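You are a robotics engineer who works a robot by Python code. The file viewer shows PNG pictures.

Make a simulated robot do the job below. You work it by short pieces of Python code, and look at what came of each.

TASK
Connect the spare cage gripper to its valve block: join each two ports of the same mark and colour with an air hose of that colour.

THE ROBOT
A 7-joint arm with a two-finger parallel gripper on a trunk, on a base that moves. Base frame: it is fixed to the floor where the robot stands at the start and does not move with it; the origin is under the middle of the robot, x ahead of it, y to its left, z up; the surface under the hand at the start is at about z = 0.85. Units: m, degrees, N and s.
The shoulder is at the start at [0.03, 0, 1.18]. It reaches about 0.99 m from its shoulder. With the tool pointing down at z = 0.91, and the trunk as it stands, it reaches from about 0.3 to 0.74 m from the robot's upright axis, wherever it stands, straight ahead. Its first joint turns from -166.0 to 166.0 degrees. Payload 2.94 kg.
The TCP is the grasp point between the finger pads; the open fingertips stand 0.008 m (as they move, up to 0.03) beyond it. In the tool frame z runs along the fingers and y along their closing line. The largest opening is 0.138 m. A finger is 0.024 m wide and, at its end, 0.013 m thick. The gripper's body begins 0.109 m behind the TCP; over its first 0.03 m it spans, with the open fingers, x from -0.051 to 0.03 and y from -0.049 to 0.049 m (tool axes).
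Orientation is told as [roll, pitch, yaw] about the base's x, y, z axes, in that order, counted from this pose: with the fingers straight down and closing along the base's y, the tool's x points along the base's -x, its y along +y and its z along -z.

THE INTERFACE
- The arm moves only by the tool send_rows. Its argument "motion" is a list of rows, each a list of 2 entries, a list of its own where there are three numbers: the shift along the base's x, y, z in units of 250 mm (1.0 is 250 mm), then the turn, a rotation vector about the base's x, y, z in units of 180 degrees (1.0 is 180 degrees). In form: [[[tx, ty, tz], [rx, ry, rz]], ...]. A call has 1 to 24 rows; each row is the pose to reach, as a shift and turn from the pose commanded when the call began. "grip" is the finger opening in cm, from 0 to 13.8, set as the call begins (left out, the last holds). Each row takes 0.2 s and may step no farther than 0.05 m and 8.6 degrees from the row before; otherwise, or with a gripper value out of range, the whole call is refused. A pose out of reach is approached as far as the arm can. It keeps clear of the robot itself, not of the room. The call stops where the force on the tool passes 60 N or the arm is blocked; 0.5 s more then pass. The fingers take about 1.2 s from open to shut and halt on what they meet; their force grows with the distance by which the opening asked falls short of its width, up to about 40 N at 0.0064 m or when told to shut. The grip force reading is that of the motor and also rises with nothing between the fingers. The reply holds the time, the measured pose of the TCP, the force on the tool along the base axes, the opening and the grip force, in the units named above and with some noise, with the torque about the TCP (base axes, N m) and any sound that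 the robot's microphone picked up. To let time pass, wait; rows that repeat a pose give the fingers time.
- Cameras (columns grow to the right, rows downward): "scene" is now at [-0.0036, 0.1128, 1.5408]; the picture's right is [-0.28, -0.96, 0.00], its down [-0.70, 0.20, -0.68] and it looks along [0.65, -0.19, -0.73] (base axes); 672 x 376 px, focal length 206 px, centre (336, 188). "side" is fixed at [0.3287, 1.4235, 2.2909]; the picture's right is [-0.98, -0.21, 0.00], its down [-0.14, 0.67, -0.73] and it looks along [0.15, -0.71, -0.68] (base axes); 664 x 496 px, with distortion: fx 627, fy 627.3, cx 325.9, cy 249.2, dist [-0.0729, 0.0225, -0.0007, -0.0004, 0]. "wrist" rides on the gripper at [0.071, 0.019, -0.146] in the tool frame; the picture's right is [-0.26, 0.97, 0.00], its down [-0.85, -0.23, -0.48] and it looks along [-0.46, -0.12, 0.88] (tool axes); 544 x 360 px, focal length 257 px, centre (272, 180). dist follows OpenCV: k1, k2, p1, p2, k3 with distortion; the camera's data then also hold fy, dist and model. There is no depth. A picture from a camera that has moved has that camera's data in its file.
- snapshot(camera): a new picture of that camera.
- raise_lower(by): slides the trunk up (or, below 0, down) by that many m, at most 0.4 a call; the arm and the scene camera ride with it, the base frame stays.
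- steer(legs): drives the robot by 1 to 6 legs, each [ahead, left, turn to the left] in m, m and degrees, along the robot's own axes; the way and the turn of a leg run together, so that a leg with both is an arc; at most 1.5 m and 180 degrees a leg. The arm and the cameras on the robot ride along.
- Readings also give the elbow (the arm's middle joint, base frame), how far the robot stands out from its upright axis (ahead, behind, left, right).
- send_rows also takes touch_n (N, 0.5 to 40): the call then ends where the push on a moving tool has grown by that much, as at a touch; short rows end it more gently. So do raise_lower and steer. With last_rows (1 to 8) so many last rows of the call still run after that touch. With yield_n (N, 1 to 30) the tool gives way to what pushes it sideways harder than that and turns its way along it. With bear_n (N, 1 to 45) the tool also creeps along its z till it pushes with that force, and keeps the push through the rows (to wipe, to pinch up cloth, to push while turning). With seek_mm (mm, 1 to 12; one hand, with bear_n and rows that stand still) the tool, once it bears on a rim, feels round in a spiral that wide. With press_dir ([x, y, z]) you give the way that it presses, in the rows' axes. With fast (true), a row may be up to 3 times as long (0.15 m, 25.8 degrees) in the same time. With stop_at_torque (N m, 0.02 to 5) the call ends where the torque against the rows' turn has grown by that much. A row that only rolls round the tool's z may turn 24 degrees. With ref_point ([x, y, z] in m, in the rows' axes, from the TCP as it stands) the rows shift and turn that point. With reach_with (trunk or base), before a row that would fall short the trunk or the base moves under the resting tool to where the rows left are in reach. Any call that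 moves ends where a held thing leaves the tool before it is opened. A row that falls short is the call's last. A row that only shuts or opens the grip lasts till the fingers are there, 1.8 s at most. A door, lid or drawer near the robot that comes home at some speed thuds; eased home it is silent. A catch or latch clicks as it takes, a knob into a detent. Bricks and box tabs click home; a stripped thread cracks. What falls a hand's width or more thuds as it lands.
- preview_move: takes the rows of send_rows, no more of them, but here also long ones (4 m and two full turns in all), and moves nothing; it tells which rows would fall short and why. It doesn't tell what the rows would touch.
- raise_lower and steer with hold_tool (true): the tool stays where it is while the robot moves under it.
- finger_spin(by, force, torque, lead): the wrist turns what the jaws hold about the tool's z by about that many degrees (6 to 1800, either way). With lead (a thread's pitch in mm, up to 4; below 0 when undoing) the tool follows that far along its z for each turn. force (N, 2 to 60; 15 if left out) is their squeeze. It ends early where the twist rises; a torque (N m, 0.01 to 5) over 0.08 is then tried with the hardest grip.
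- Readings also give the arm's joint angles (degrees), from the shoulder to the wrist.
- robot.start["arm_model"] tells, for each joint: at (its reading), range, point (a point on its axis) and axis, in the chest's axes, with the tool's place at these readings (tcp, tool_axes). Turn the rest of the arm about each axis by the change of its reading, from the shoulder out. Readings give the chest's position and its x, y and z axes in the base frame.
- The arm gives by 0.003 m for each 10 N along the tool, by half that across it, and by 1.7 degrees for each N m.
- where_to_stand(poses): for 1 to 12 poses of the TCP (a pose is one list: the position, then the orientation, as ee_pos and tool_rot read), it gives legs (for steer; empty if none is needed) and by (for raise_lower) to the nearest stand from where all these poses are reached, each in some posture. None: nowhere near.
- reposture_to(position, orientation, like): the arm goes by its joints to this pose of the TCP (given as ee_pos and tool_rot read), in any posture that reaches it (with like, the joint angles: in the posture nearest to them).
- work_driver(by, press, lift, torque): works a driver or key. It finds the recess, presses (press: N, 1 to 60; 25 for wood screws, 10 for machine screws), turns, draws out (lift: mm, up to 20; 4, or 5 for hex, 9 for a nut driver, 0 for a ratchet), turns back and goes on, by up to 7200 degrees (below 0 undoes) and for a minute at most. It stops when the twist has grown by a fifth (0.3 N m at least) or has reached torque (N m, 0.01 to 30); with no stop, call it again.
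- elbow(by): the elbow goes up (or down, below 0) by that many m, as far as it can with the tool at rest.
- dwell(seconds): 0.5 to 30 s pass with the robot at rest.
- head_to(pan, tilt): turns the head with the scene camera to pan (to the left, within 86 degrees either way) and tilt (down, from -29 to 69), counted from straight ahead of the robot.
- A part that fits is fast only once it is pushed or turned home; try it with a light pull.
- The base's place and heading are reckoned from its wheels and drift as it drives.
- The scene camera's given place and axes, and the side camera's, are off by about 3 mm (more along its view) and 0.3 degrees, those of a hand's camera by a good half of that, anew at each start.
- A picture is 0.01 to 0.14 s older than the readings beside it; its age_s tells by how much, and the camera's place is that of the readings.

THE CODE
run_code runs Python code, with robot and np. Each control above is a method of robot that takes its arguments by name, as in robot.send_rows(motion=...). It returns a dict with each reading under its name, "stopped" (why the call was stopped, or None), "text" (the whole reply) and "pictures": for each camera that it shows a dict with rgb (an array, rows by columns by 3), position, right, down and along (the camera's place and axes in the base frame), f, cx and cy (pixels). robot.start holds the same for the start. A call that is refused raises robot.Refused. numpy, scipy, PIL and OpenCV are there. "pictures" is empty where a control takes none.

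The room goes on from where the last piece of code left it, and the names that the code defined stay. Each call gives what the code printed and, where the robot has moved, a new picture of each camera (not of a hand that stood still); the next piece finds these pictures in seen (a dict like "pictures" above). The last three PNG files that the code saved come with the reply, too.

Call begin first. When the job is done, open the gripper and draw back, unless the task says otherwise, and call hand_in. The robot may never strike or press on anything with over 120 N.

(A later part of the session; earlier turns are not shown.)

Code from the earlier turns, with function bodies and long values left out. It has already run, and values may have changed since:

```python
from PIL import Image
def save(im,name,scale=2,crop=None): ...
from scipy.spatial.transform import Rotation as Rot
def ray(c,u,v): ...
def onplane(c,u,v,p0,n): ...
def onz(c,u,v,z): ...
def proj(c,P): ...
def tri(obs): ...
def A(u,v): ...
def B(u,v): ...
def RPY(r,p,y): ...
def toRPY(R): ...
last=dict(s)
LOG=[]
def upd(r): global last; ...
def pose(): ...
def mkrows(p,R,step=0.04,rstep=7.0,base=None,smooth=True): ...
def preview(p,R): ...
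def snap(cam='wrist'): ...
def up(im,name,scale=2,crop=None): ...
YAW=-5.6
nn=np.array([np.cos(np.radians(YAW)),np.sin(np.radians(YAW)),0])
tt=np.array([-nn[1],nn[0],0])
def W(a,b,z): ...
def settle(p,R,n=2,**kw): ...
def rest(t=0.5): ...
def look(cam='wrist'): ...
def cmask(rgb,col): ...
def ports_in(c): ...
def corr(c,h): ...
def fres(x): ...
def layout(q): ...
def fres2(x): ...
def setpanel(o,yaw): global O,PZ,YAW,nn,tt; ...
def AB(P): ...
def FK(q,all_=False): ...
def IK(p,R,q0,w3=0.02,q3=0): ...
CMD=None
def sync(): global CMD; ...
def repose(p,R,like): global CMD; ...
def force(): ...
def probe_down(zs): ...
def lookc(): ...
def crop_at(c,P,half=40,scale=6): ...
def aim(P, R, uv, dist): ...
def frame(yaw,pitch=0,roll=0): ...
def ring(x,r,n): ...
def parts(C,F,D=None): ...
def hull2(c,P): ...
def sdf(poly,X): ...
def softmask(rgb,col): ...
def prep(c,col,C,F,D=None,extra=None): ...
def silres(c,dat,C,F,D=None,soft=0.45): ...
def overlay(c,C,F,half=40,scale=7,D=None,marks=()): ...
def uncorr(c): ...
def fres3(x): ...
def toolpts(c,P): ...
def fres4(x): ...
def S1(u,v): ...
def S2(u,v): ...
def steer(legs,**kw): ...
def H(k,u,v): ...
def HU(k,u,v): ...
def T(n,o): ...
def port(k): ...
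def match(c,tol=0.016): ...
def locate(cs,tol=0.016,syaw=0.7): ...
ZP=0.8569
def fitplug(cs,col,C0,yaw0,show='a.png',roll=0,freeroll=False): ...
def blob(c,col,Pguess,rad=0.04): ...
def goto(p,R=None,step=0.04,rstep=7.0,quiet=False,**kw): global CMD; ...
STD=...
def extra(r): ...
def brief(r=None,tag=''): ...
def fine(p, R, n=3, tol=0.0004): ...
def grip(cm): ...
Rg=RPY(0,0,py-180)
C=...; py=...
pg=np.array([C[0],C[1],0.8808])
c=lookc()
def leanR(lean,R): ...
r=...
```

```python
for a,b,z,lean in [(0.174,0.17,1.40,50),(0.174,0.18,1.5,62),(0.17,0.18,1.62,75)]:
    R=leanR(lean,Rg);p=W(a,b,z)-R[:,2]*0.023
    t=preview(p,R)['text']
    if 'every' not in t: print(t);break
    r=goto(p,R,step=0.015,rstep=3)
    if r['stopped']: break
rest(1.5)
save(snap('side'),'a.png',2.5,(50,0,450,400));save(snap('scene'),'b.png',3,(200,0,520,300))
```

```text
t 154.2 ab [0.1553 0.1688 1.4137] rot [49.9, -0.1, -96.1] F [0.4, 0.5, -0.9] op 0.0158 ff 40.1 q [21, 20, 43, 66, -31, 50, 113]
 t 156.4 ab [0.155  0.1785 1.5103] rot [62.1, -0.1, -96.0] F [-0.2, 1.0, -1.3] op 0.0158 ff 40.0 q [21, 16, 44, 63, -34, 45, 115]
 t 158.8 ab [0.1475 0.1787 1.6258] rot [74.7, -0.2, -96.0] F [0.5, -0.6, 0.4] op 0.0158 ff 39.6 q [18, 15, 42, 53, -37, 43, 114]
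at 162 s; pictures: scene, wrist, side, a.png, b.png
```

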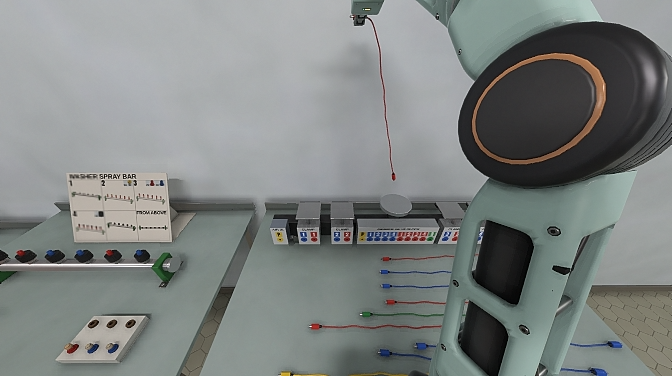

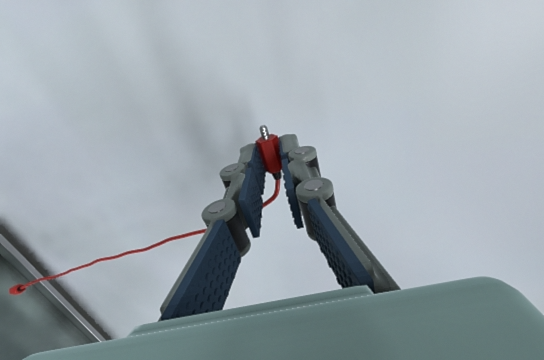

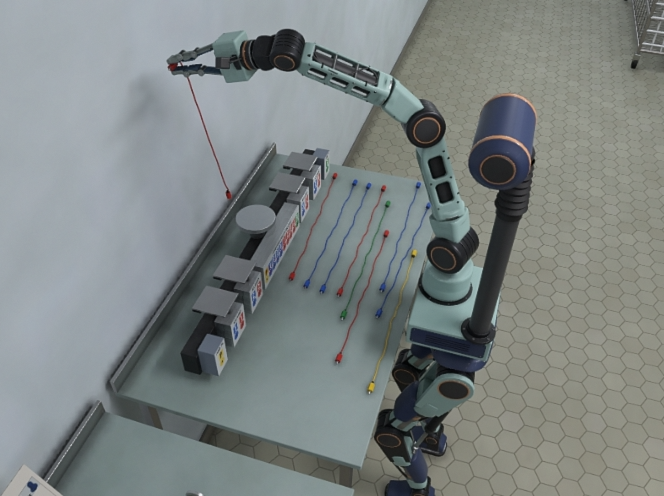

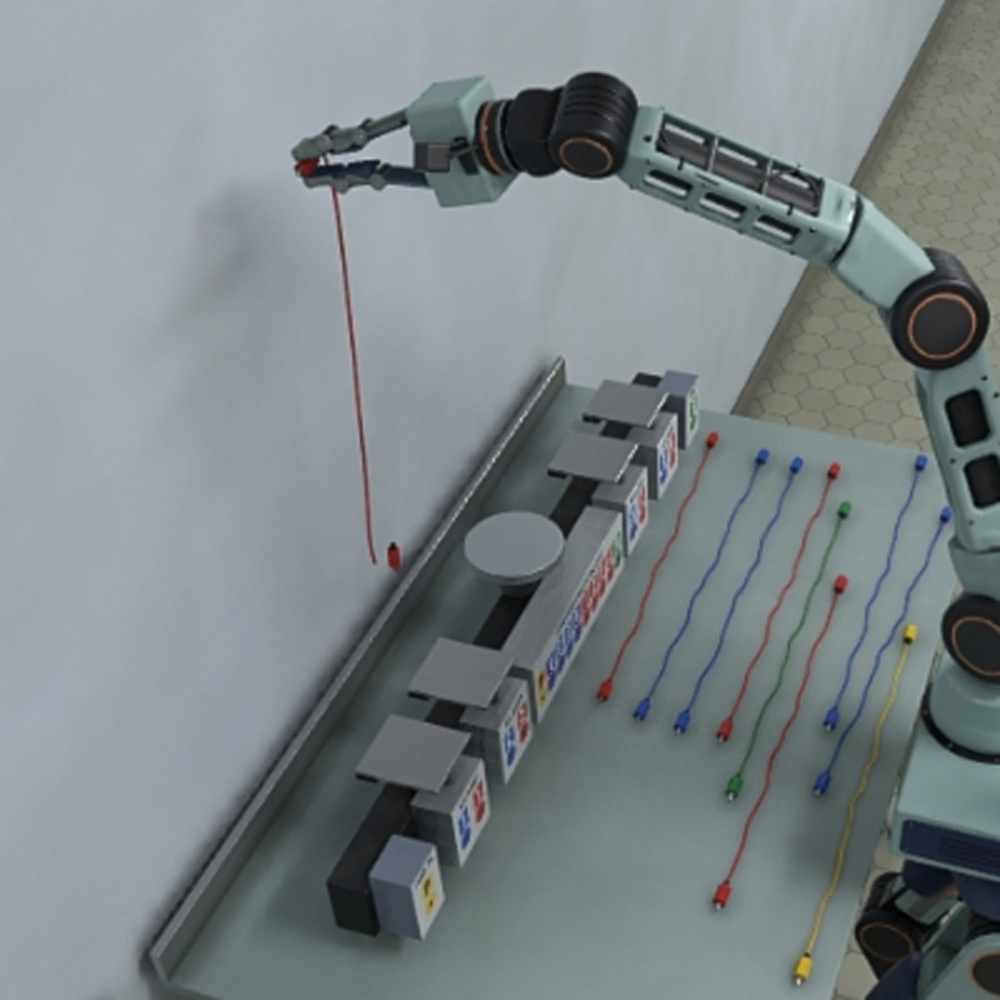

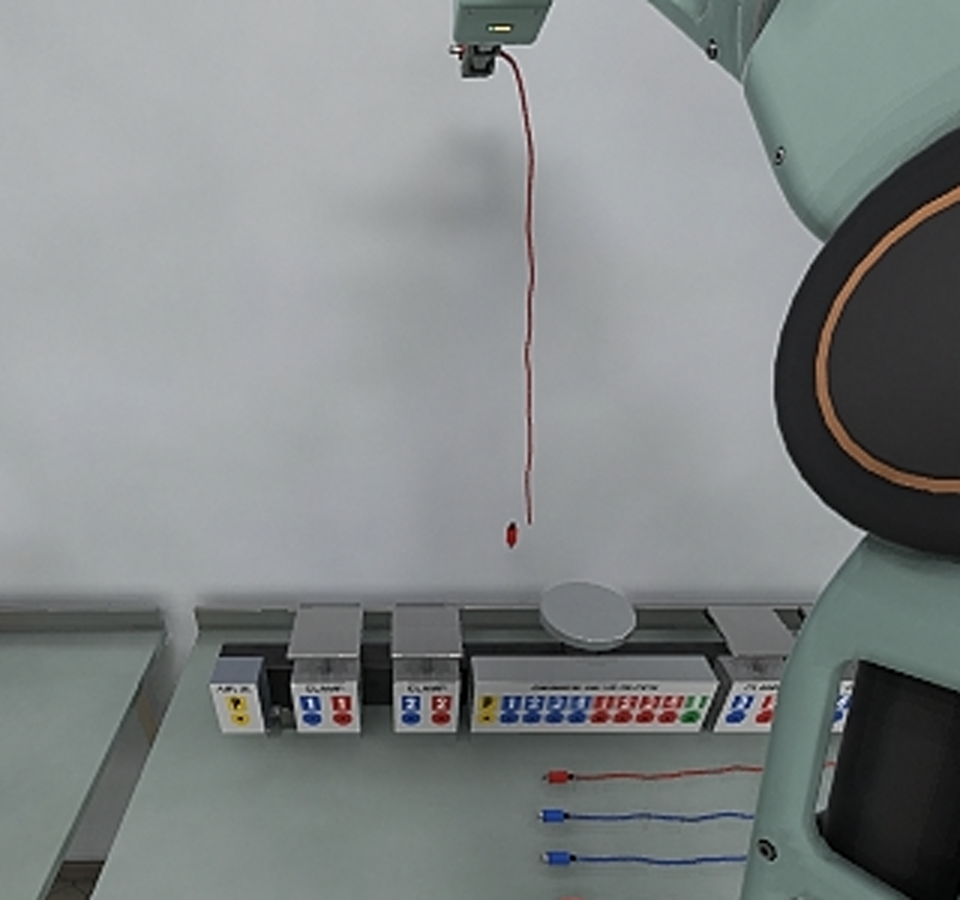

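```python
def smooth(p,R,T=4.6,**kw):
    # one call, eased in and out
    global CMD
    n=min(24,max(2,int(round(T/0.2))));p0,Rc=CMD
    dp=np.array(p,float)-p0; rv=Rot.from_matrix(R@Rc.T).as_rotvec(degrees=True)
    u=(1-np.cos(np.pi*np.arange(1,n+1)/n))/2
    r=upd(robot.send_rows(motion=[[list(dp*k/0.25),list(rv*k/180)] for k in u],**kw))
    if r['stopped'] or 'out of reach' in r['text']: sync()
    else: CMD=(np.array(p,float),R)
    brief(r); return r
rest(6)
R=leanR(70,Rg); smooth(W(-0.04,0.21,1.64)-R[:,2]*0.023,R)
r=steer([[-0.13,0,0]],hold_tool=True); brief()
R=leanR(45,Rg); p=W(-0.17,0.21,1.55)-R[:,2]*0.023; print(preview(p,R)['text'])
smooth(p,R)
rest(3)
```

```text
t 178.2 ab [-0.0607  0.2086  1.6474] rot [70.1, -0.1, -95.9] F [-0.8, -0.5, -0.6] op 0.0158 ff 39.9 q [-26, -14, 0, 74, -30, 55, 117]
steer [[-0.13, 0, 0]] dt 3.6 None [0.0885, 0.2105, -6.0] AB [-0.6907  0.1059  0.    ]
 t 182.5 ab [-0.0658  0.21    1.6464] rot [70.1, -0.1, -95.9] F [-0.1, -0.2, -0.9] op 0.0158 ff 39.7 q [-22, 5, -5, 54, -19, 52, 108] mean force: [-0.36, -0.37, -0.27]
every row is in reach
 t 187.5 ab [-0.1866  0.2093  1.5668] rot [45.0, -0.2, -95.9] F [-0.3, 0.1, -0.4] op 0.0158 ff 40.2 q [-23, -1, -3, 58, -14, 80, 107]
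at 191 s; pictures: scene, wrist, side
```

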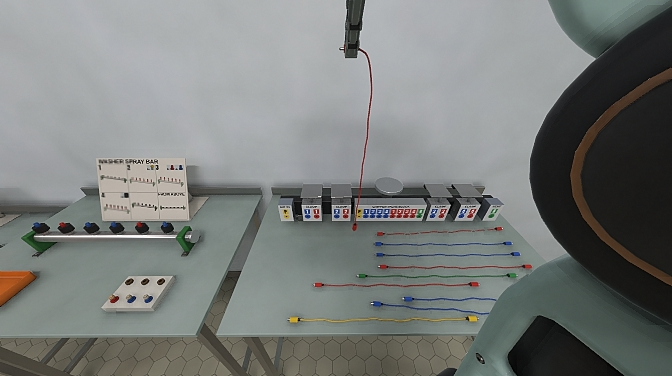

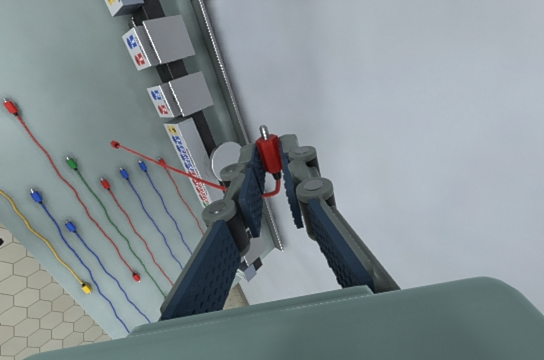

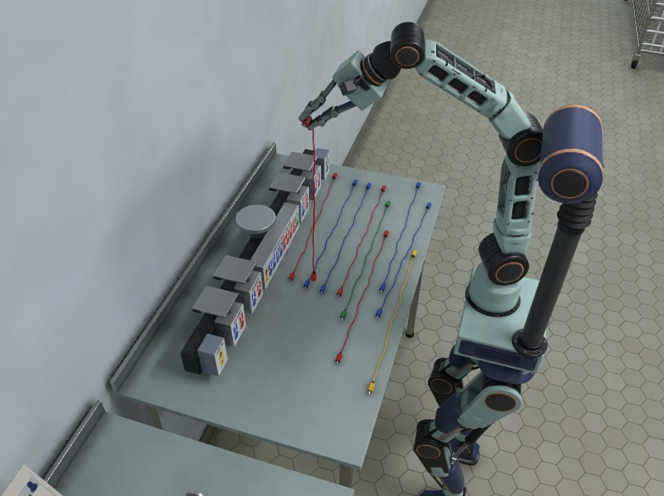

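```python
def Rz(d): return Rot.from_euler('z',d,degrees=True).as_matrix()
for a,b,z,lean,dy,T in [(-0.17,0.185,1.42,35,0,3),(-0.17,0.26,1.35,28,0,2),(-0.165,0.40,1.19,14,0,2.5),(-0.165,0.52,1.04,0,10,2.5)]:
    R=Rz(dy)@leanR(lean,Rg);p=W(a,b,z)-R[:,2]*0.0235
    t=preview(p,R)['text']
    if 'every' not in t: print(t);break
    r=smooth(p,R,T)
    if r['stopped']: break
upd(robot.head_to(pan=10,tilt=55));
```

```text
t 195.2 ab [-0.1837  0.1842  1.441 ] rot [35.1, -0.3, -95.7] F [-0.2, 0.7, -0.2] op 0.0158 ff 39.8 q [-20, -5, -6, 80, -9, 70, 104]
 t 197.9 ab [-0.1808  0.2589  1.3711] rot [27.9, -0.1, -95.9] F [-0.6, -0.6, -0.3] op 0.0158 ff 39.6 q [-24, 1, 0, 82, -11, 71, 115]
 t 200.8 ab [-0.1698  0.4001  1.2133] rot [14.2, -0.3, -95.7] F [0.4, 0.5, 0.3] op 0.0158 ff 39.6 q [-32, 21, 4, 77, -10, 69, 128]
 t 203.7 ab [-0.1645  0.5198  1.0639] rot [0.0, 0.0, -85.8] F [-0.2, -0.3, -1.2] op 0.0158 ff 40.3 q [-36, 50, 8, 53, -6, 76, 122]
at 205 s; pictures: scene, wrist, side
```

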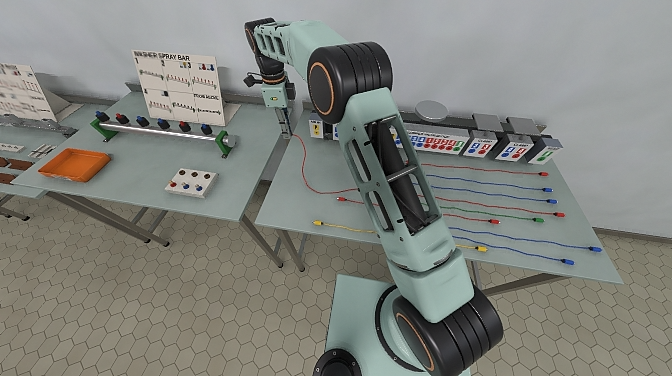

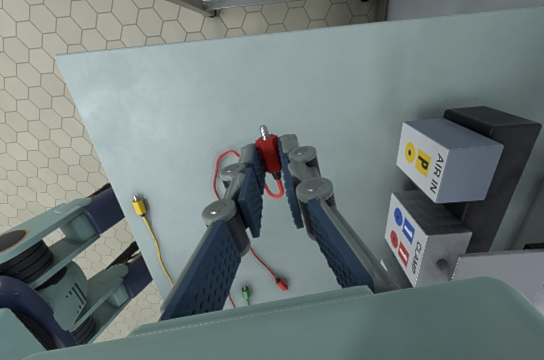

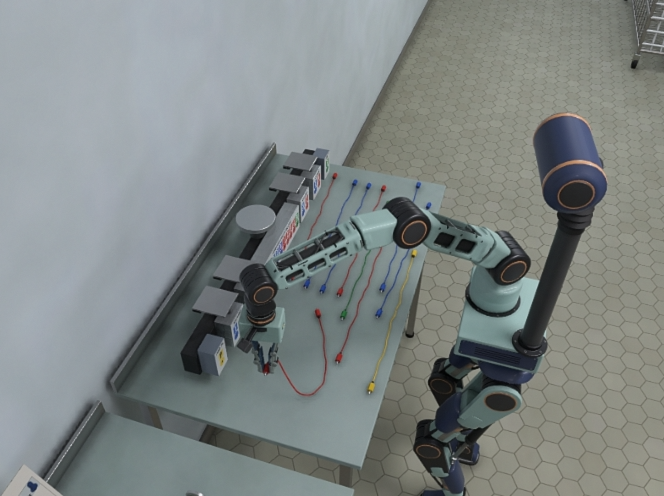

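```python
R=Rz(-30)@Rg
print(preview(W(-0.165,0.545,0.885),R)['text'])
smooth(W(-0.165,0.545,0.90),R,3)
r=goto(W(-0.165,0.545,0.8808),R,step=0.004,touch_n=3)
grip(3.5);rest();brief()
goto(CMD[0]+[0,0,0.12],step=0.02)
goto(W(-0.2,0.35,1.1),RPY(0,0,YAW))
```

```text
every row is in reach
 t 208.4 ab [-0.1651  0.5448  0.9008] rot [-0.2, 0.0, -126.0] F [1.0, 0.6, -0.9] op 0.0158 ff 39.8 q [-42, 63, -1, 54, 1, 61, 160]
 t 209.9 ab [-0.1645  0.5449  0.8821] rot [-0.2, 0.0, -126.0] F [-0.8, 0.1, -0.7] op 0.0158 ff 40.1 q [-42, 65, -1, 54, 1, 60, 160]
 t 211.2 ab [-0.1661  0.544   0.8824] rot [-0.2, 0.0, -126.0] F [-0.1, 0.0, 0.0] op 0.0353 ff 0.0 q [-42, 65, -1, 54, 1, 60, 160] mean force: [0.47, 0.16, -0.01]
 t 212.9 ab [-0.1647  0.5437  1.0017] rot [-0.2, 0.0, -126.0] F [-0.4, 0.9, 0.1] op 0.0353 ff 0.0 q [-42, 56, -2, 51, 1, 72, 160]
 t 217.1 ab [-0.2002  0.3497  1.1016] rot [0.2, -0.3, -6.1] F [0.0, 0.1, 0.0] op 0.0353 ff 0.1 q [-11, 27, 23, 88, -11, 65, 36]
at 217 s; pictures: scene, wrist, side
```

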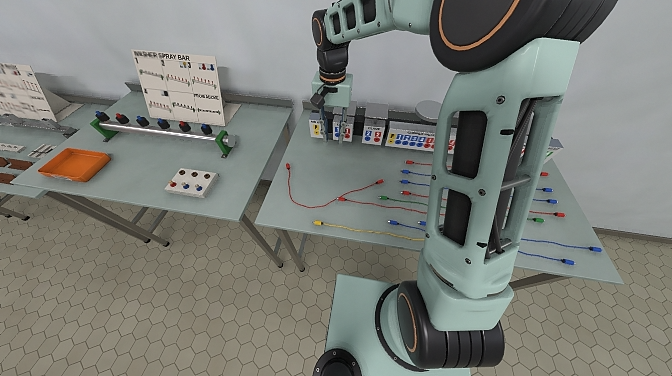

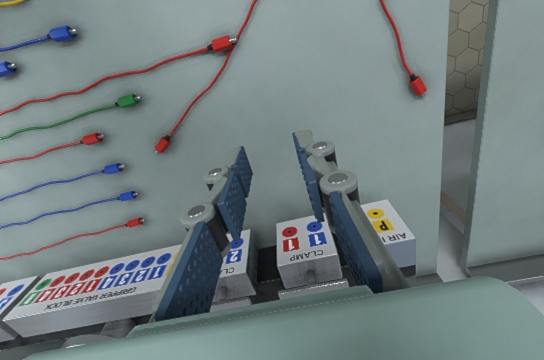

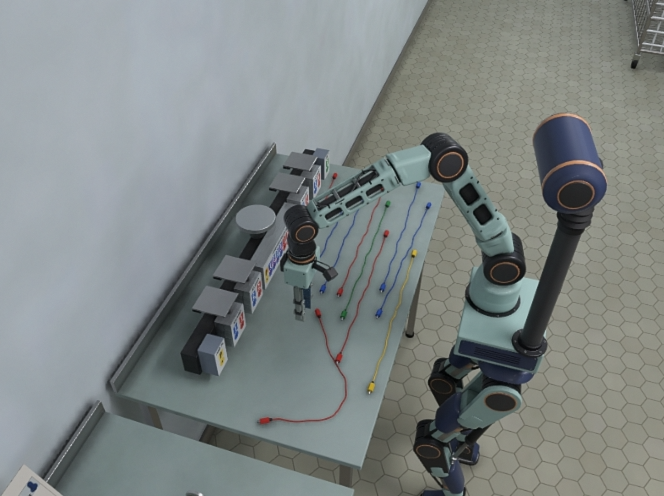

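```python
goto(W(-0.09,0.05,0.96),RPY(0,-20,YAW),grip=8)
c=lookc(); locate([c],tol=0.02)
CA,ya=fitplug([c],'r',blob(c,'r',W(-0.04,0.04,ZP)),YAW+90,show='a.png')
CB,yb=fitplug([c],'b',blob(c,'b',W(-0.10,0.05,ZP)),YAW+90,show=None)
CC,yc=fitplug([c],'b',blob(c,'b',W(-0.15,0.05,ZP)),YAW+90,show=None)
```

```text
t 219.3 ab [-0.0919  0.0483  0.9599] rot [-0.1, -20.0, -6.1] F [-0.4, -0.5, 0.0] op 0.0799 ff 0.1 q [19, 34, 16, 106, -18, 21, 8]
locate ['c2r', 'vr1', 'c3r', 'c2b', 'vb2', 'vb3', 'vb4', 'c3b', 'vR'] d [-0.0021 -0.0011 -0.0005] rms 0.22
plug [-0.0428  0.0394  0.8569] yaw rel 93.0 roll 0.0 cost 0.6
plug [-0.0995  0.0573  0.8569] yaw rel 90.0 roll 0.0 cost 1.8
plug [-0.1543  0.0618  0.8569] yaw rel 90.5 roll 0.0 cost 1.1
at 220 s; pictures: scene, wrist, side, a.png
```

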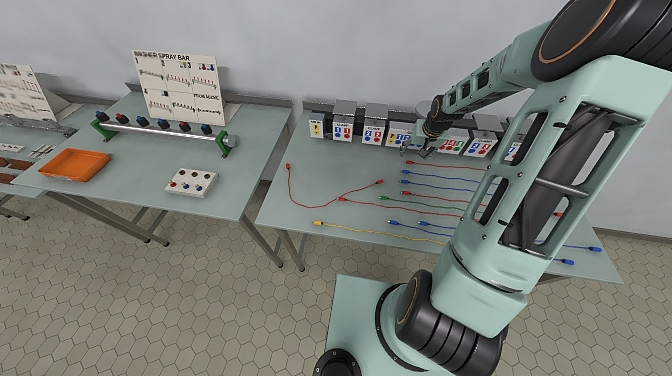

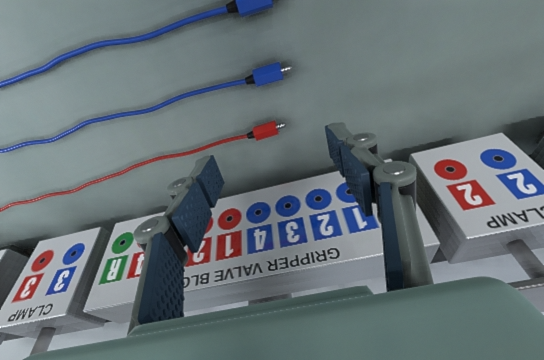

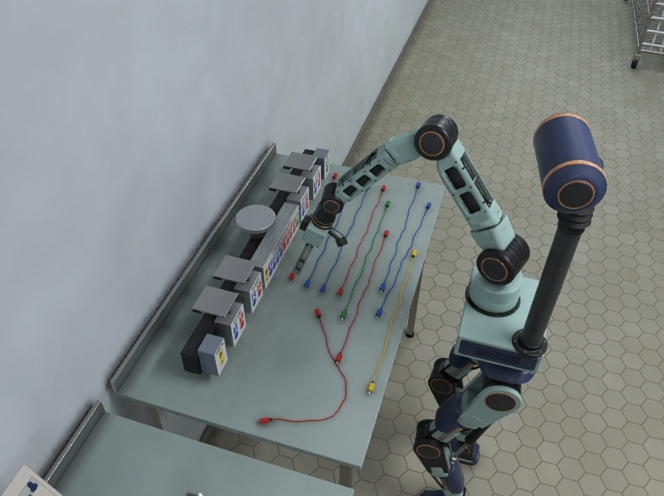

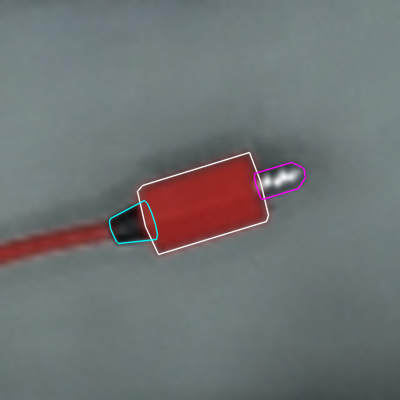

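```python
R20=RPY(0,-20,YAW)
goto(W(-0.05,0.038,0.95),R20,grip=0.3);rest(1)
pt=W(-0.0275,0.038,0.8838)
fine(pt-R20[:,2]*0.04,R20)
r=goto(pt,R20,step=0.004,touch_n=3)
if not r['stopped']:
    r=goto(W(-0.0465,0.038,0.8838),R20,step=0.002,touch_n=5)
    goto(CMD[0]+nn*0.005,quiet=True)
goto(CMD[0]-R20[:,2]*0.06,step=0.01,quiet=True)
goto(W(-0.09,0.05,0.96),grip=6)
c=lookc()
CA,ya=fitplug([c],'r',blob(c,'r',W(-0.055,0.04,ZP)),YAW+90,show='a.png',freeroll=True)
```

```text
t 220.6 ab [-0.0512  0.0371  0.9504] rot [0.0, -20.1, -6.1] F [-0.2, 0.5, -1.0] op 0.0031 ff 0.0 q [20, 40, 16, 97, -18, 24, 6]
 t 227.8 ab [-0.0258  0.0388  0.8846] rot [-0.1, -20.2, -6.1] F [0.3, 0.7, -0.1] op 0.0035 ff 0.1 q [16, 49, 13, 92, -20, 19, 8]
 t 230.1 ab [-0.0462  0.0398  0.8843] rot [0.2, -20.0, -6.2] F [-0.5, -0.7, -0.5] op 0.0035 ff 0.1 q [16, 47, 12, 96, -20, 17, 8]
 t 233.6 ab [-0.0886  0.051   0.9604] rot [0.0, -19.9, -6.1] F [1.1, 0.1, 0.4] op 0.0593 ff 0.2 q [20, 34, 17, 106, -20, 21, 10]
plug [-0.0596  0.0387  0.8569] yaw rel 98.6 roll 4.0 cost 0.6
at 234 s; pictures: scene, wrist, side, a.png
```

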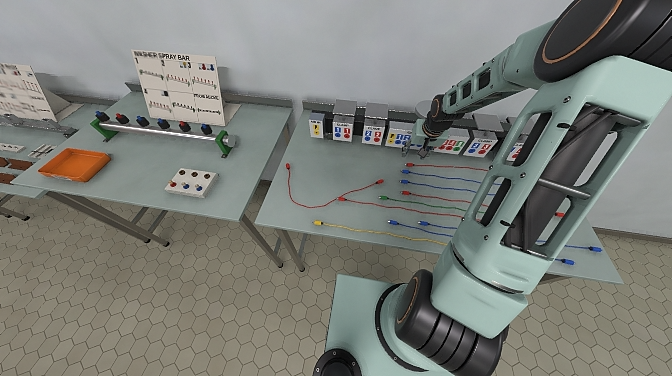

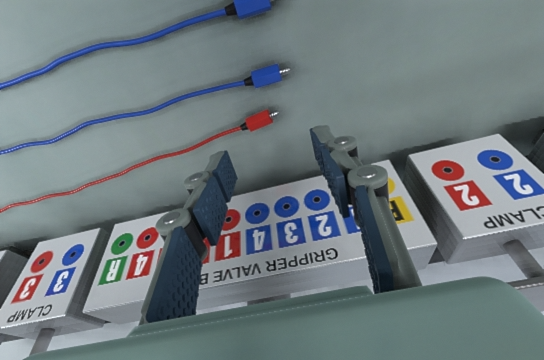

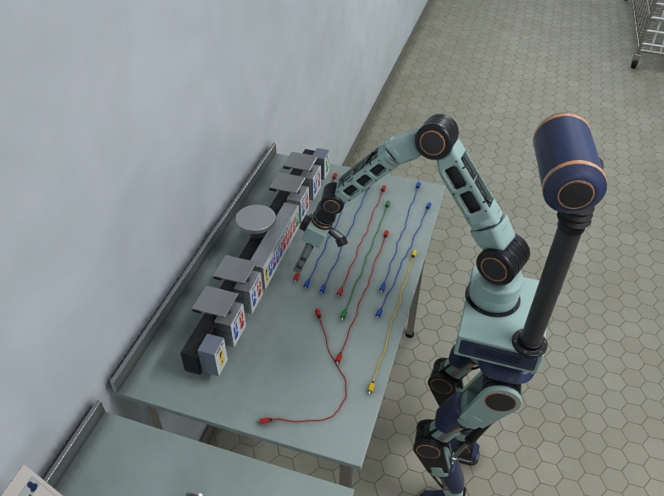

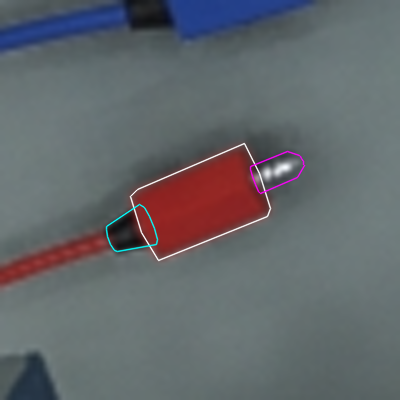

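```python
ZG=0.8827; BACK=0.012
def dirv(y): return np.array([np.cos(np.radians(y)),np.sin(np.radians(y)),0])
def gpose(C,yaw,lean=0):
    R=RPY(0,-20,yaw);p=np.array([C[0],C[1],ZG])-dirv(yaw)*BACK
    if lean:
        L=Rot.from_rotvec(dirv(yaw)*np.radians(lean)).as_matrix();Cc=np.array([C[0],C[1],ZP])
        R=L@R;p=Cc+L@(p-Cc)+[0,0,0.025*abs(np.sin(np.radians(lean)))*0.8]
    return p,R
def hover(col,C,yaw,op=3.0,fixyaw=None,lean=0,h=0.022):
    p,R=gpose(C,yaw if fixyaw is None else fixyaw,lean)
    r=goto(p+[0,0,0.055],R,grip=op,quiet=True,step=0.03)
    if r['stopped']: raise RuntimeError('stopped')
    c=lookc(); P=blob(c,col,C,0.03)
    C,yaw=fitplug([c],col,C if P is None else P,yaw,show=None)
    p,R=gpose(C,yaw if fixyaw is None else fixyaw,lean)
    r=goto(p+[0,0,h],R,quiet=True,step=0.006,rstep=2,touch_n=4)
    if r['stopped']: raise RuntimeError('stopped')
    c=lookc(); C,yaw=fitplug([c],col,C,yaw,show='a.png'); brief()
    return C,yaw
HELD={}
def take(col,C,yaw,fixyaw=None,lean=0,lift=0.05):
    y=yaw if fixyaw is None else fixyaw
    p,R=gpose(C,y,lean)
    rest();sync()
    r=goto(p+[0,0,0.003],R,step=0.004,rstep=1,touch_n=3,quiet=True)
    if r['stopped']: raise RuntimeError('touched early')
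    for i in range(3):
        rest();sync();e=p-CMD[0]
        if abs(e[2])<0.0004 and np.linalg.norm(e[:2])<0.001: break
        r=goto(p,R,step=0.002,rstep=1,touch_n=3,quiet=True)
        if r['stopped']: break
    rest();grip(0);c=lookc();brief(tag='gripped')
    p1,R1=pose()
    Ct=R1.T@(C-p1);ax=R1.T@dirv(y)
    Ct[1]=0;ax[1]=0;ax/=np.linalg.norm(ax)
    Ft=np.stack([ax,[0,1,0],np.cross(ax,[0,1,0])],1)
    HELD.update(col=col,C=Ct,F=Ft,c0=c,op=last['opening'])
    sync();goto(CMD[0]+[0,0,lift],step=0.01,quiet=True)
    c2=lookc(); HELD['c1']=c2
    Image.fromarray(np.hstack([held_ov(c),held_ov(c2)])).save('a.png'); print('held',Ct,ax,last['opening'])
def heldW(ps=None):
    p,R=ps or pose();return p+R@HELD['C'],R@HELD['F']
def held_ov(c,marks=(),half=36,scale=7):
    C,F=heldW(c['pose']);return overlay(c,C,F,half=half,scale=scale,marks=marks)[::-1,::-1]
goto(W(-0.13,0.04,0.98),RPY(0,-20,YAW+45),grip=2.8)
goto(W(-0.08,0.03,0.96),RPY(0,-20,YAW+90))
print(gpose(CA,YAW+90,2)[1][:,2]@nn)
CA,ya=hover('r',CA,ya,op=2.8,fixyaw=YAW+90,lean=2 if gpose(CA,YAW+90,2)[1][:,2]@nn>0 else -2)
```

```text
t 235.9 ab [-0.1294  0.0412  0.9817] rot [0.3, -20.1, 38.9] F [-0.1, -1.5, -0.4] op 0.028 ff 0.1 q [51, 41, 48, 105, -21, 35, -43]
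 t 237.7 ab [-0.08    0.0314  0.9605] rot [0.2, -20.0, 84.3] F [0.4, -0.3, 0.9] op 0.028 ff 0.0 q [46, 63, 56, 75, -31, 65, -85]
-0.03279479952048226
plug [-0.0589  0.0427  0.8569] yaw rel 99.6 roll 0.0 cost 1.1
plug [-0.0589  0.0408  0.8569] yaw rel 99.2 roll 0.0 cost 1.1
 t 241.1 ab [-0.0613  0.0315  0.9055] rot [-2.0, -19.9, 84.9] F [-0.8, 0.5, 0.1] op 0.028 ff 0.1 q [43, 68, 53, 72, -33, 60, -87] mean force: [0.02, -0.39, -0.45]
at 241 s; pictures: scene, wrist, side, a.png
```

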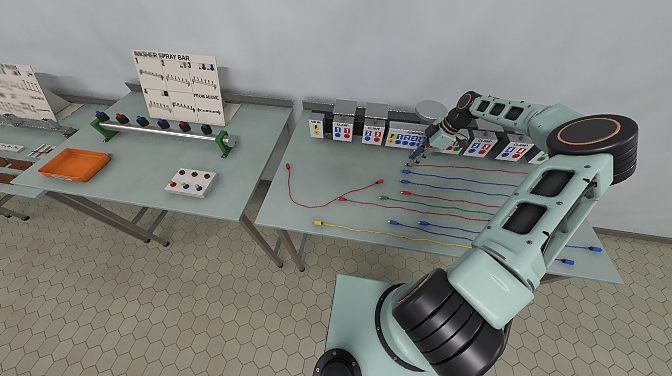

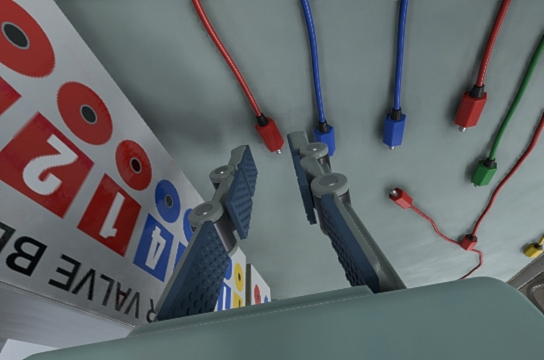

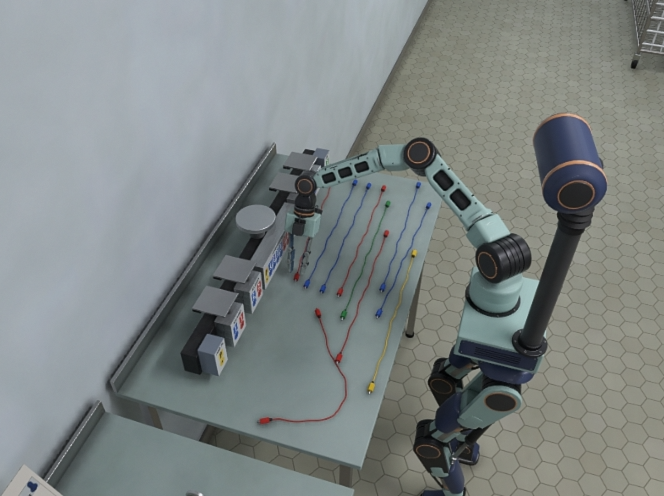

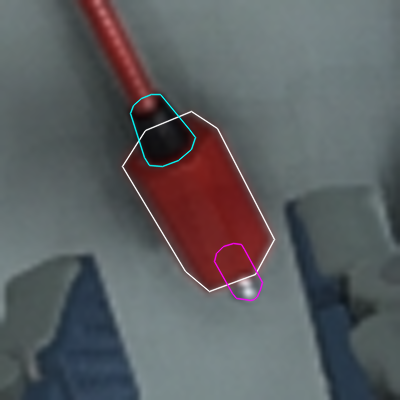

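```python
take('r',CA-tt*0.001,ya,fixyaw=YAW+90,lean=-2)
```

```text
gripped t 248.7 ab [-0.0604  0.0282  0.8848] rot [-1.9, -19.9, 84.9] F [-1.0, 0.1, 3.1] op 0.0153 ff 39.7 q [43, 70, 52, 71, -33, 59, -87] mean force: [-0.93, -0.07, 2.96]
held [-0.0014  0.      0.0302] [-0.9402  0.      0.3407] 0.0153
at 251 s; pictures: scene, wrist, side, a.png
```

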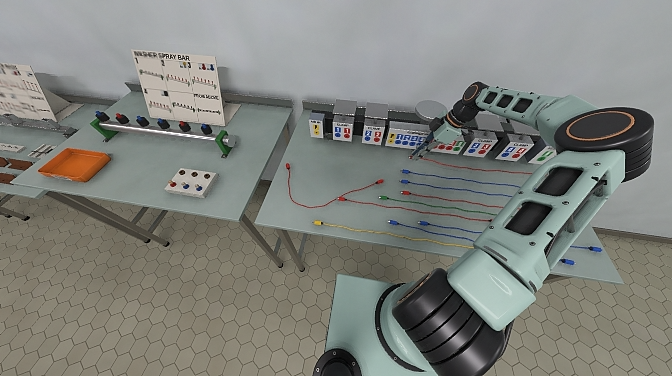

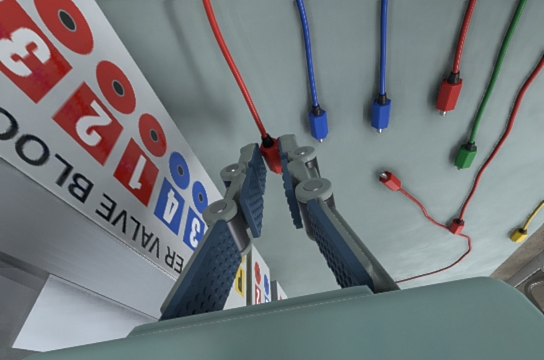

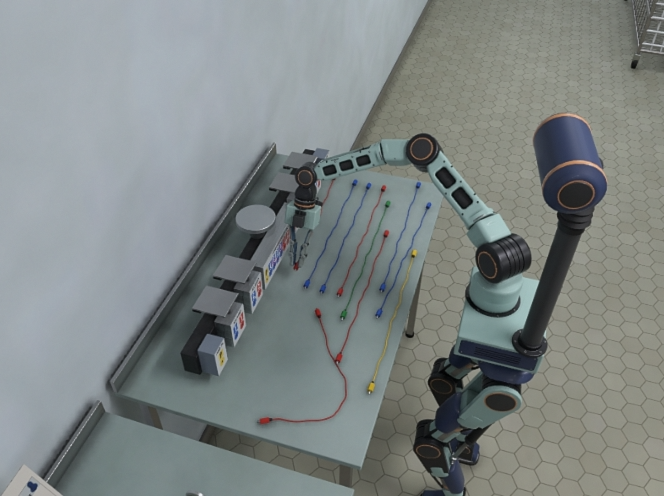

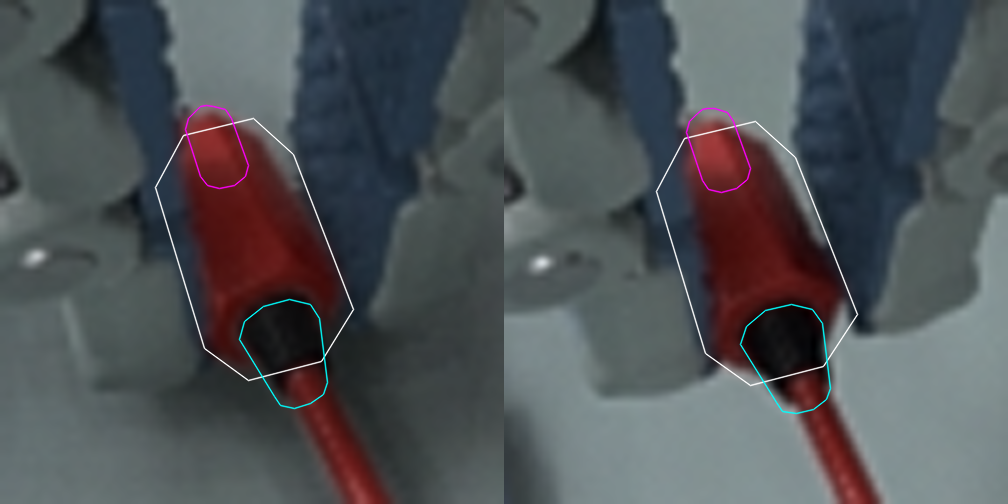

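```python
for r in LOG[-14:]: print(r['time'],AB(r['ee_pos']),r['force'],r['torque'],r['opening'],(r['stopped'] or '')[:30])
print(gpose(CA,YAW+90,-2)[0][2])
save(HELD['c1'],'a.png',9,(225,110,325,200))
```

```text
241.1 [-0.0613  0.0315  0.9055] [-0.8, 0.5, 0.1] [-0.03, 0.03, -0.02] 0.028 
241.6 [-0.0613  0.0315  0.9056] [-0.8, 0.6, 0.1] [-0.02, -0.01, -0.03] 0.028 
243.1 [-0.0591  0.0283  0.8871] [0.2, -0.3, -0.9] [0.0, 0.0, -0.04] 0.028 
243.6 [-0.0592  0.0286  0.8874] [-0.6, -0.1, 0.7] [0.04, 0.0, 0.01] 0.028 
244.6 [-0.0582  0.0265  0.8831] [-0.7, -0.4, 1.1] [0.01, 0.01, 0.0] 0.028 
245.1 [-0.0582  0.0265  0.8831] [0.0, 1.0, 0.5] [-0.03, 0.01, 0.01] 0.028 
245.7 [-0.0596  0.0289  0.8824] [-0.3, -0.2, 0.1] [0.01, 0.01, 0.01] 0.028 
246.2 [-0.0596  0.0289  0.8824] [-0.1, -0.3, 0.6] [-0.02, 0.04, -0.03] 0.028 
246.9 [-0.0606  0.0278  0.883 ] [-0.5, 0.5, -0.5] [-0.01, 0.07, 0.03] 0.028 
247.4 [-0.0608  0.0274  0.883 ] [-0.1, 0.0, -0.5] [-0.01, 0.0, -0.02] 0.028 
248.2 [-0.0605  0.0282  0.8848] [-0.7, -0.3, 2.7] [0.01, 0.04, 0.02] 0.0153 
248.7 [-0.0604  0.0282  0.8848] [-1.0, 0.1, 3.1] [-0.01, 0.01, 0.0] 0.0153 
250.2 [-0.0602  0.0279  0.9348] [0.8, -0.6, 0.0] [-0.03, 0.0, 0.01] 0.0153 
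250.7 [-0.0602  0.0278  0.9343] [0.8, -0.5, 0.6] [0.03, -0.01, 0.01] 0.0153 
0.8833822732711427
at 251 s; pictures: a.png
```

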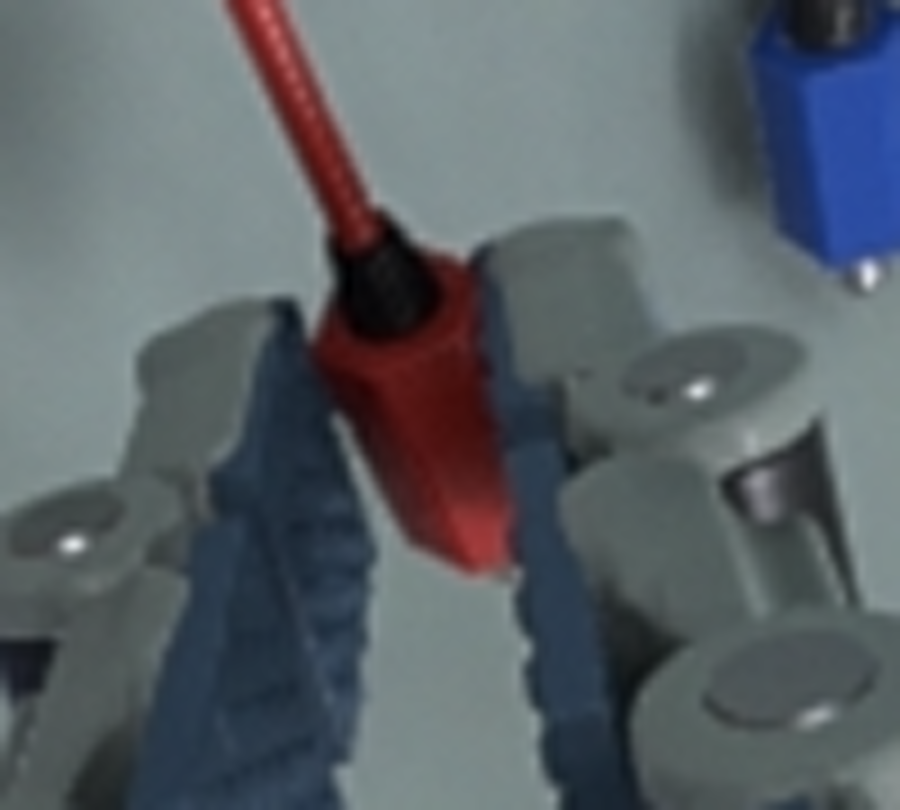

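```python
R=RPY(0,-20,YAW+90)
goto(W(-0.075,0.05,1.05),R,step=0.015,quiet=True)
smooth(W(-0.075,0.40,1.22),R,4.6)
upd(robot.head_to(pan=0,tilt=55));
```

```text
t 257.6 ab [-0.0754  0.3985  1.2187] rot [-0.1, -20.1, 84.1] F [-1.0, 0.2, -0.9] op 0.0147 ff 39.5 q [1, 50, 58, 44, -25, 87, -53]
at 259 s; pictures: scene, wrist, side
```

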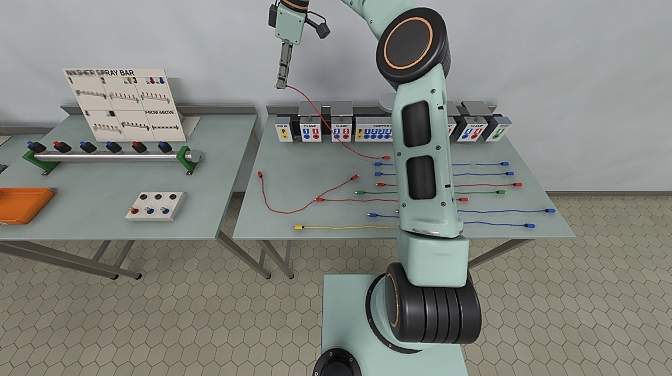

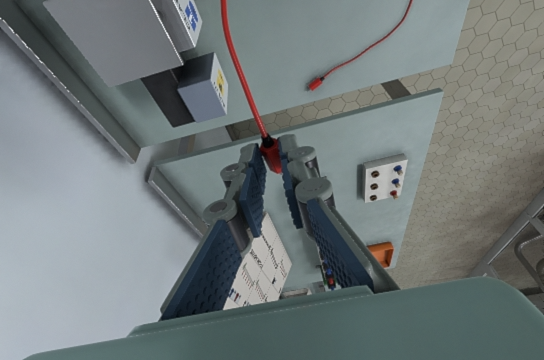

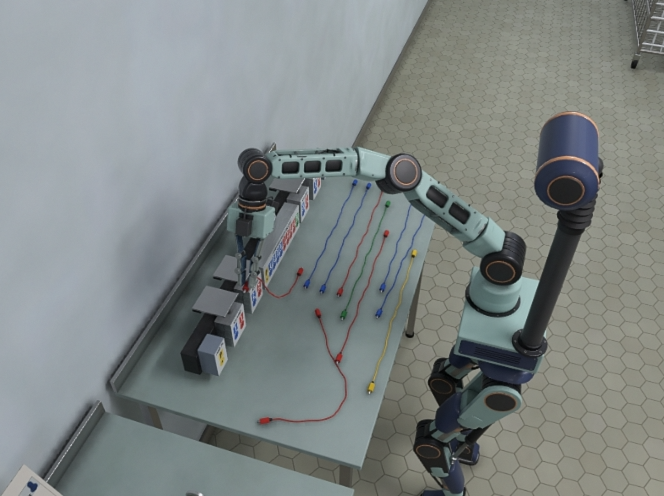

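```python
R=leanR(15,RPY(0,-20,YAW+90))
print(preview(W(-0.085,0.52,1.23),R)['text'])
smooth(W(-0.085,0.52,1.23),R,3)
smooth(W(-0.17,0.44,1.08),RPY(0,-20,YAW+60),3)
```

```text
every row is in reach
 t 262.0 ab [-0.086   0.52    1.2294] rot [-15.8, -19.5, 89.2] F [-0.4, -0.3, -0.8] op 0.0147 ff 39.2 q [-9, 46, 55, 51, -34, 71, -43]
 t 265.3 ab [-0.1701  0.4391  1.0792] rot [-0.1, -20.0, 54.1] F [-0.3, -0.3, 0.0] op 0.0147 ff 39.7 q [5, 35, 50, 94, -26, 44, -9]
at 265 s; pictures: scene, wrist, side
```

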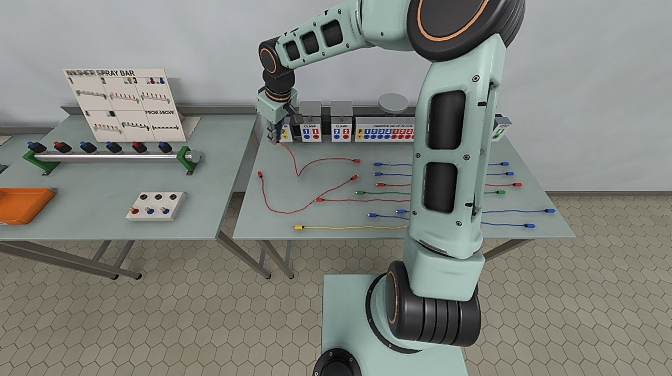

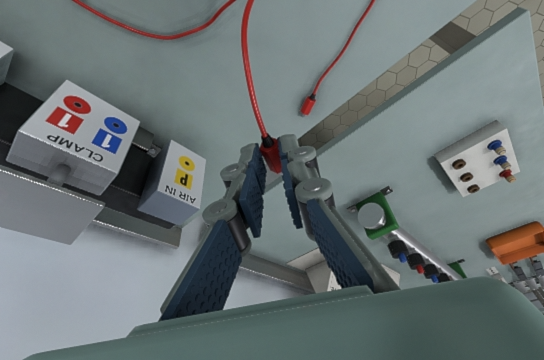

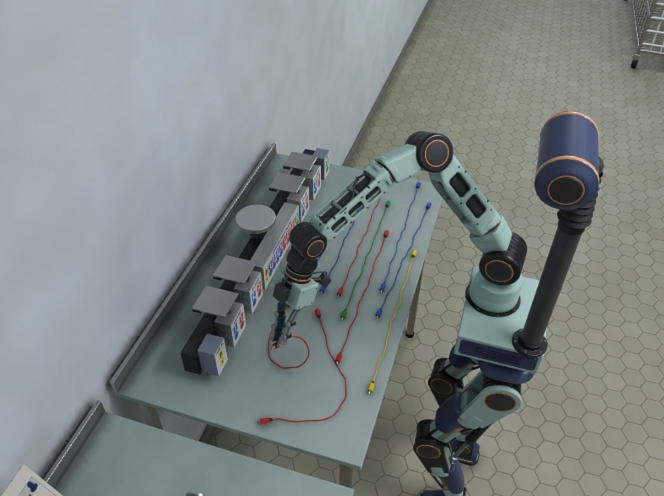

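```python
R=RPY(0,-20,YAW+15)
smooth(W(-0.10,0.47,0.905),R,3.5)
r=goto(W(-0.10,0.47,0.8845),R,step=0.003,touch_n=2)
grip(3.2);rest()
goto(CMD[0]+[0,0,0.06],RPY(0,-10,YAW+15),step=0.015)
c=lookc();locate([c])
P=blob(c,'r',W(-0.09,0.473,ZP));C,y=fitplug([c],'r',P,YAW+20,freeroll=True)
```

```text
t 269.3 ab [-0.1     0.4702  0.9043] rot [-0.1, -20.0, 9.1] F [-0.2, 0.5, 0.9] op 0.0147 ff 39.4 q [-26, 52, 15, 82, -37, 32, 47]
 t 271.5 ab [-0.0998  0.469   0.8862] rot [-0.1, -20.0, 9.1] F [0.0, 0.6, 1.0] op 0.0147 ff 39.9 q [-26, 54, 14, 82, -37, 30, 48] stopped in row 7: the force on the tool changed by as much as was asked; the commanded pose now lies on the row's line, as far along as the tool got
 t 273.7 ab [-0.0997  0.4683  0.9471] rot [0.1, -10.1, 8.8] F [0.3, 0.0, -0.5] op 0.0314 ff 0.0 q [-21, 54, 23, 69, -28, 51, 36]
locate ['c1r', 'c1b', 'air'] d [-0.0012  0.      0.05  ] rms 0.04
plug [-0.0865  0.4754  0.8569] yaw rel -2.5 roll 2.0 cost 0.6
at 274 s; pictures: scene, wrist, side, a.png
```

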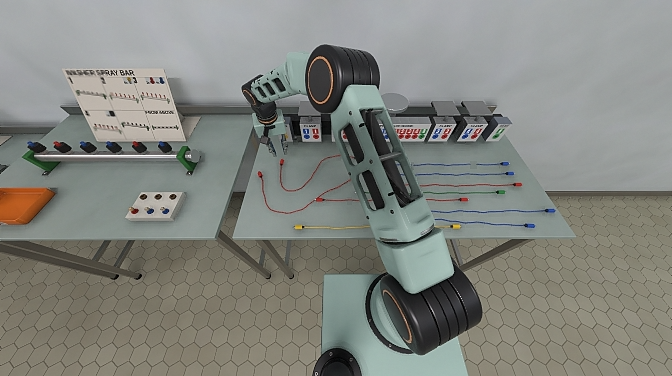

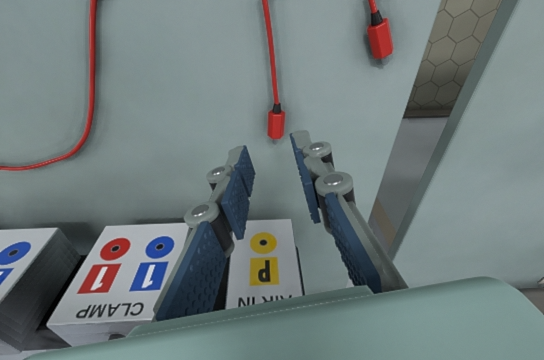

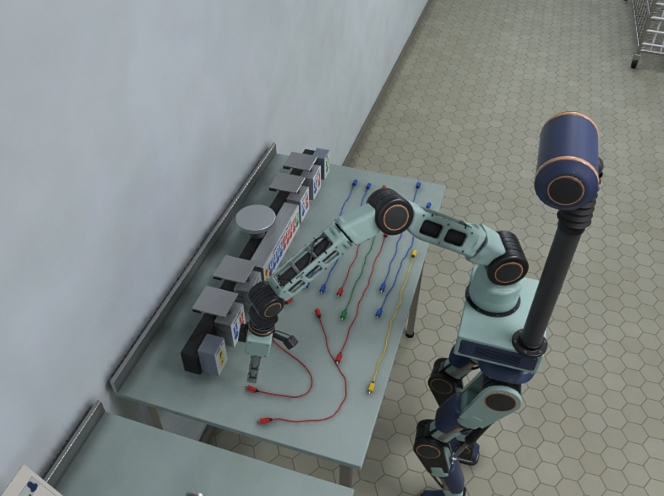

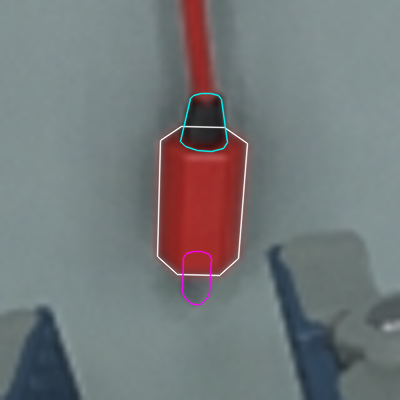

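```python
PIT=-8; ZG=0.8814; BACK=0.009
def gpose(C,yaw,lean=0):
    R=RPY(0,PIT,yaw);p=np.array([C[0],C[1],ZG])-dirv(yaw)*BACK
    return p,R
C,y=hover('r',C,y)
take('r',C,y)
```

```text
plug [-0.0863  0.4761  0.8569] yaw rel -2.3 roll 0.0 cost 0.8
plug [-0.0868  0.4759  0.8569] yaw rel -2.6 roll 0.0 cost 1.1
 t 278.1 ab [-0.0955  0.477   0.9031] rot [-0.2, -8.0, -8.4] F [0.1, 0.1, 1.0] op 0.0301 ff 0.0 q [-26, 61, 17, 62, -25, 54, 51] mean force: [-0.43, -0.05, 0.53]
 t 284.0 ab [-0.0974  0.477   0.8808] rot [-0.3, -8.1, -8.4] F [0.2, -0.4, 1.5] op 0.0301 ff 0.1 q [-26, 63, 17, 62, -25, 52, 51] stopped in row 1: the force on the tool changed by as much as was asked; the commanded pose now lies on the row's line, as far along as the tool got
gripped t 285.9 ab [-0.0974  0.477   0.8807] rot [-0.3, -8.1, -8.4] F [0.3, -0.6, -0.6] op 0.0161 ff 39.2 q [-26, 63, 17, 62, -25, 52, 51] mean force: [0.15, 0.2, -0.16]
held [-0.0072  0.      0.0251] [-0.99    0.      0.1409] 0.0161
at 288 s; pictures: scene, wrist, side, a.png
```

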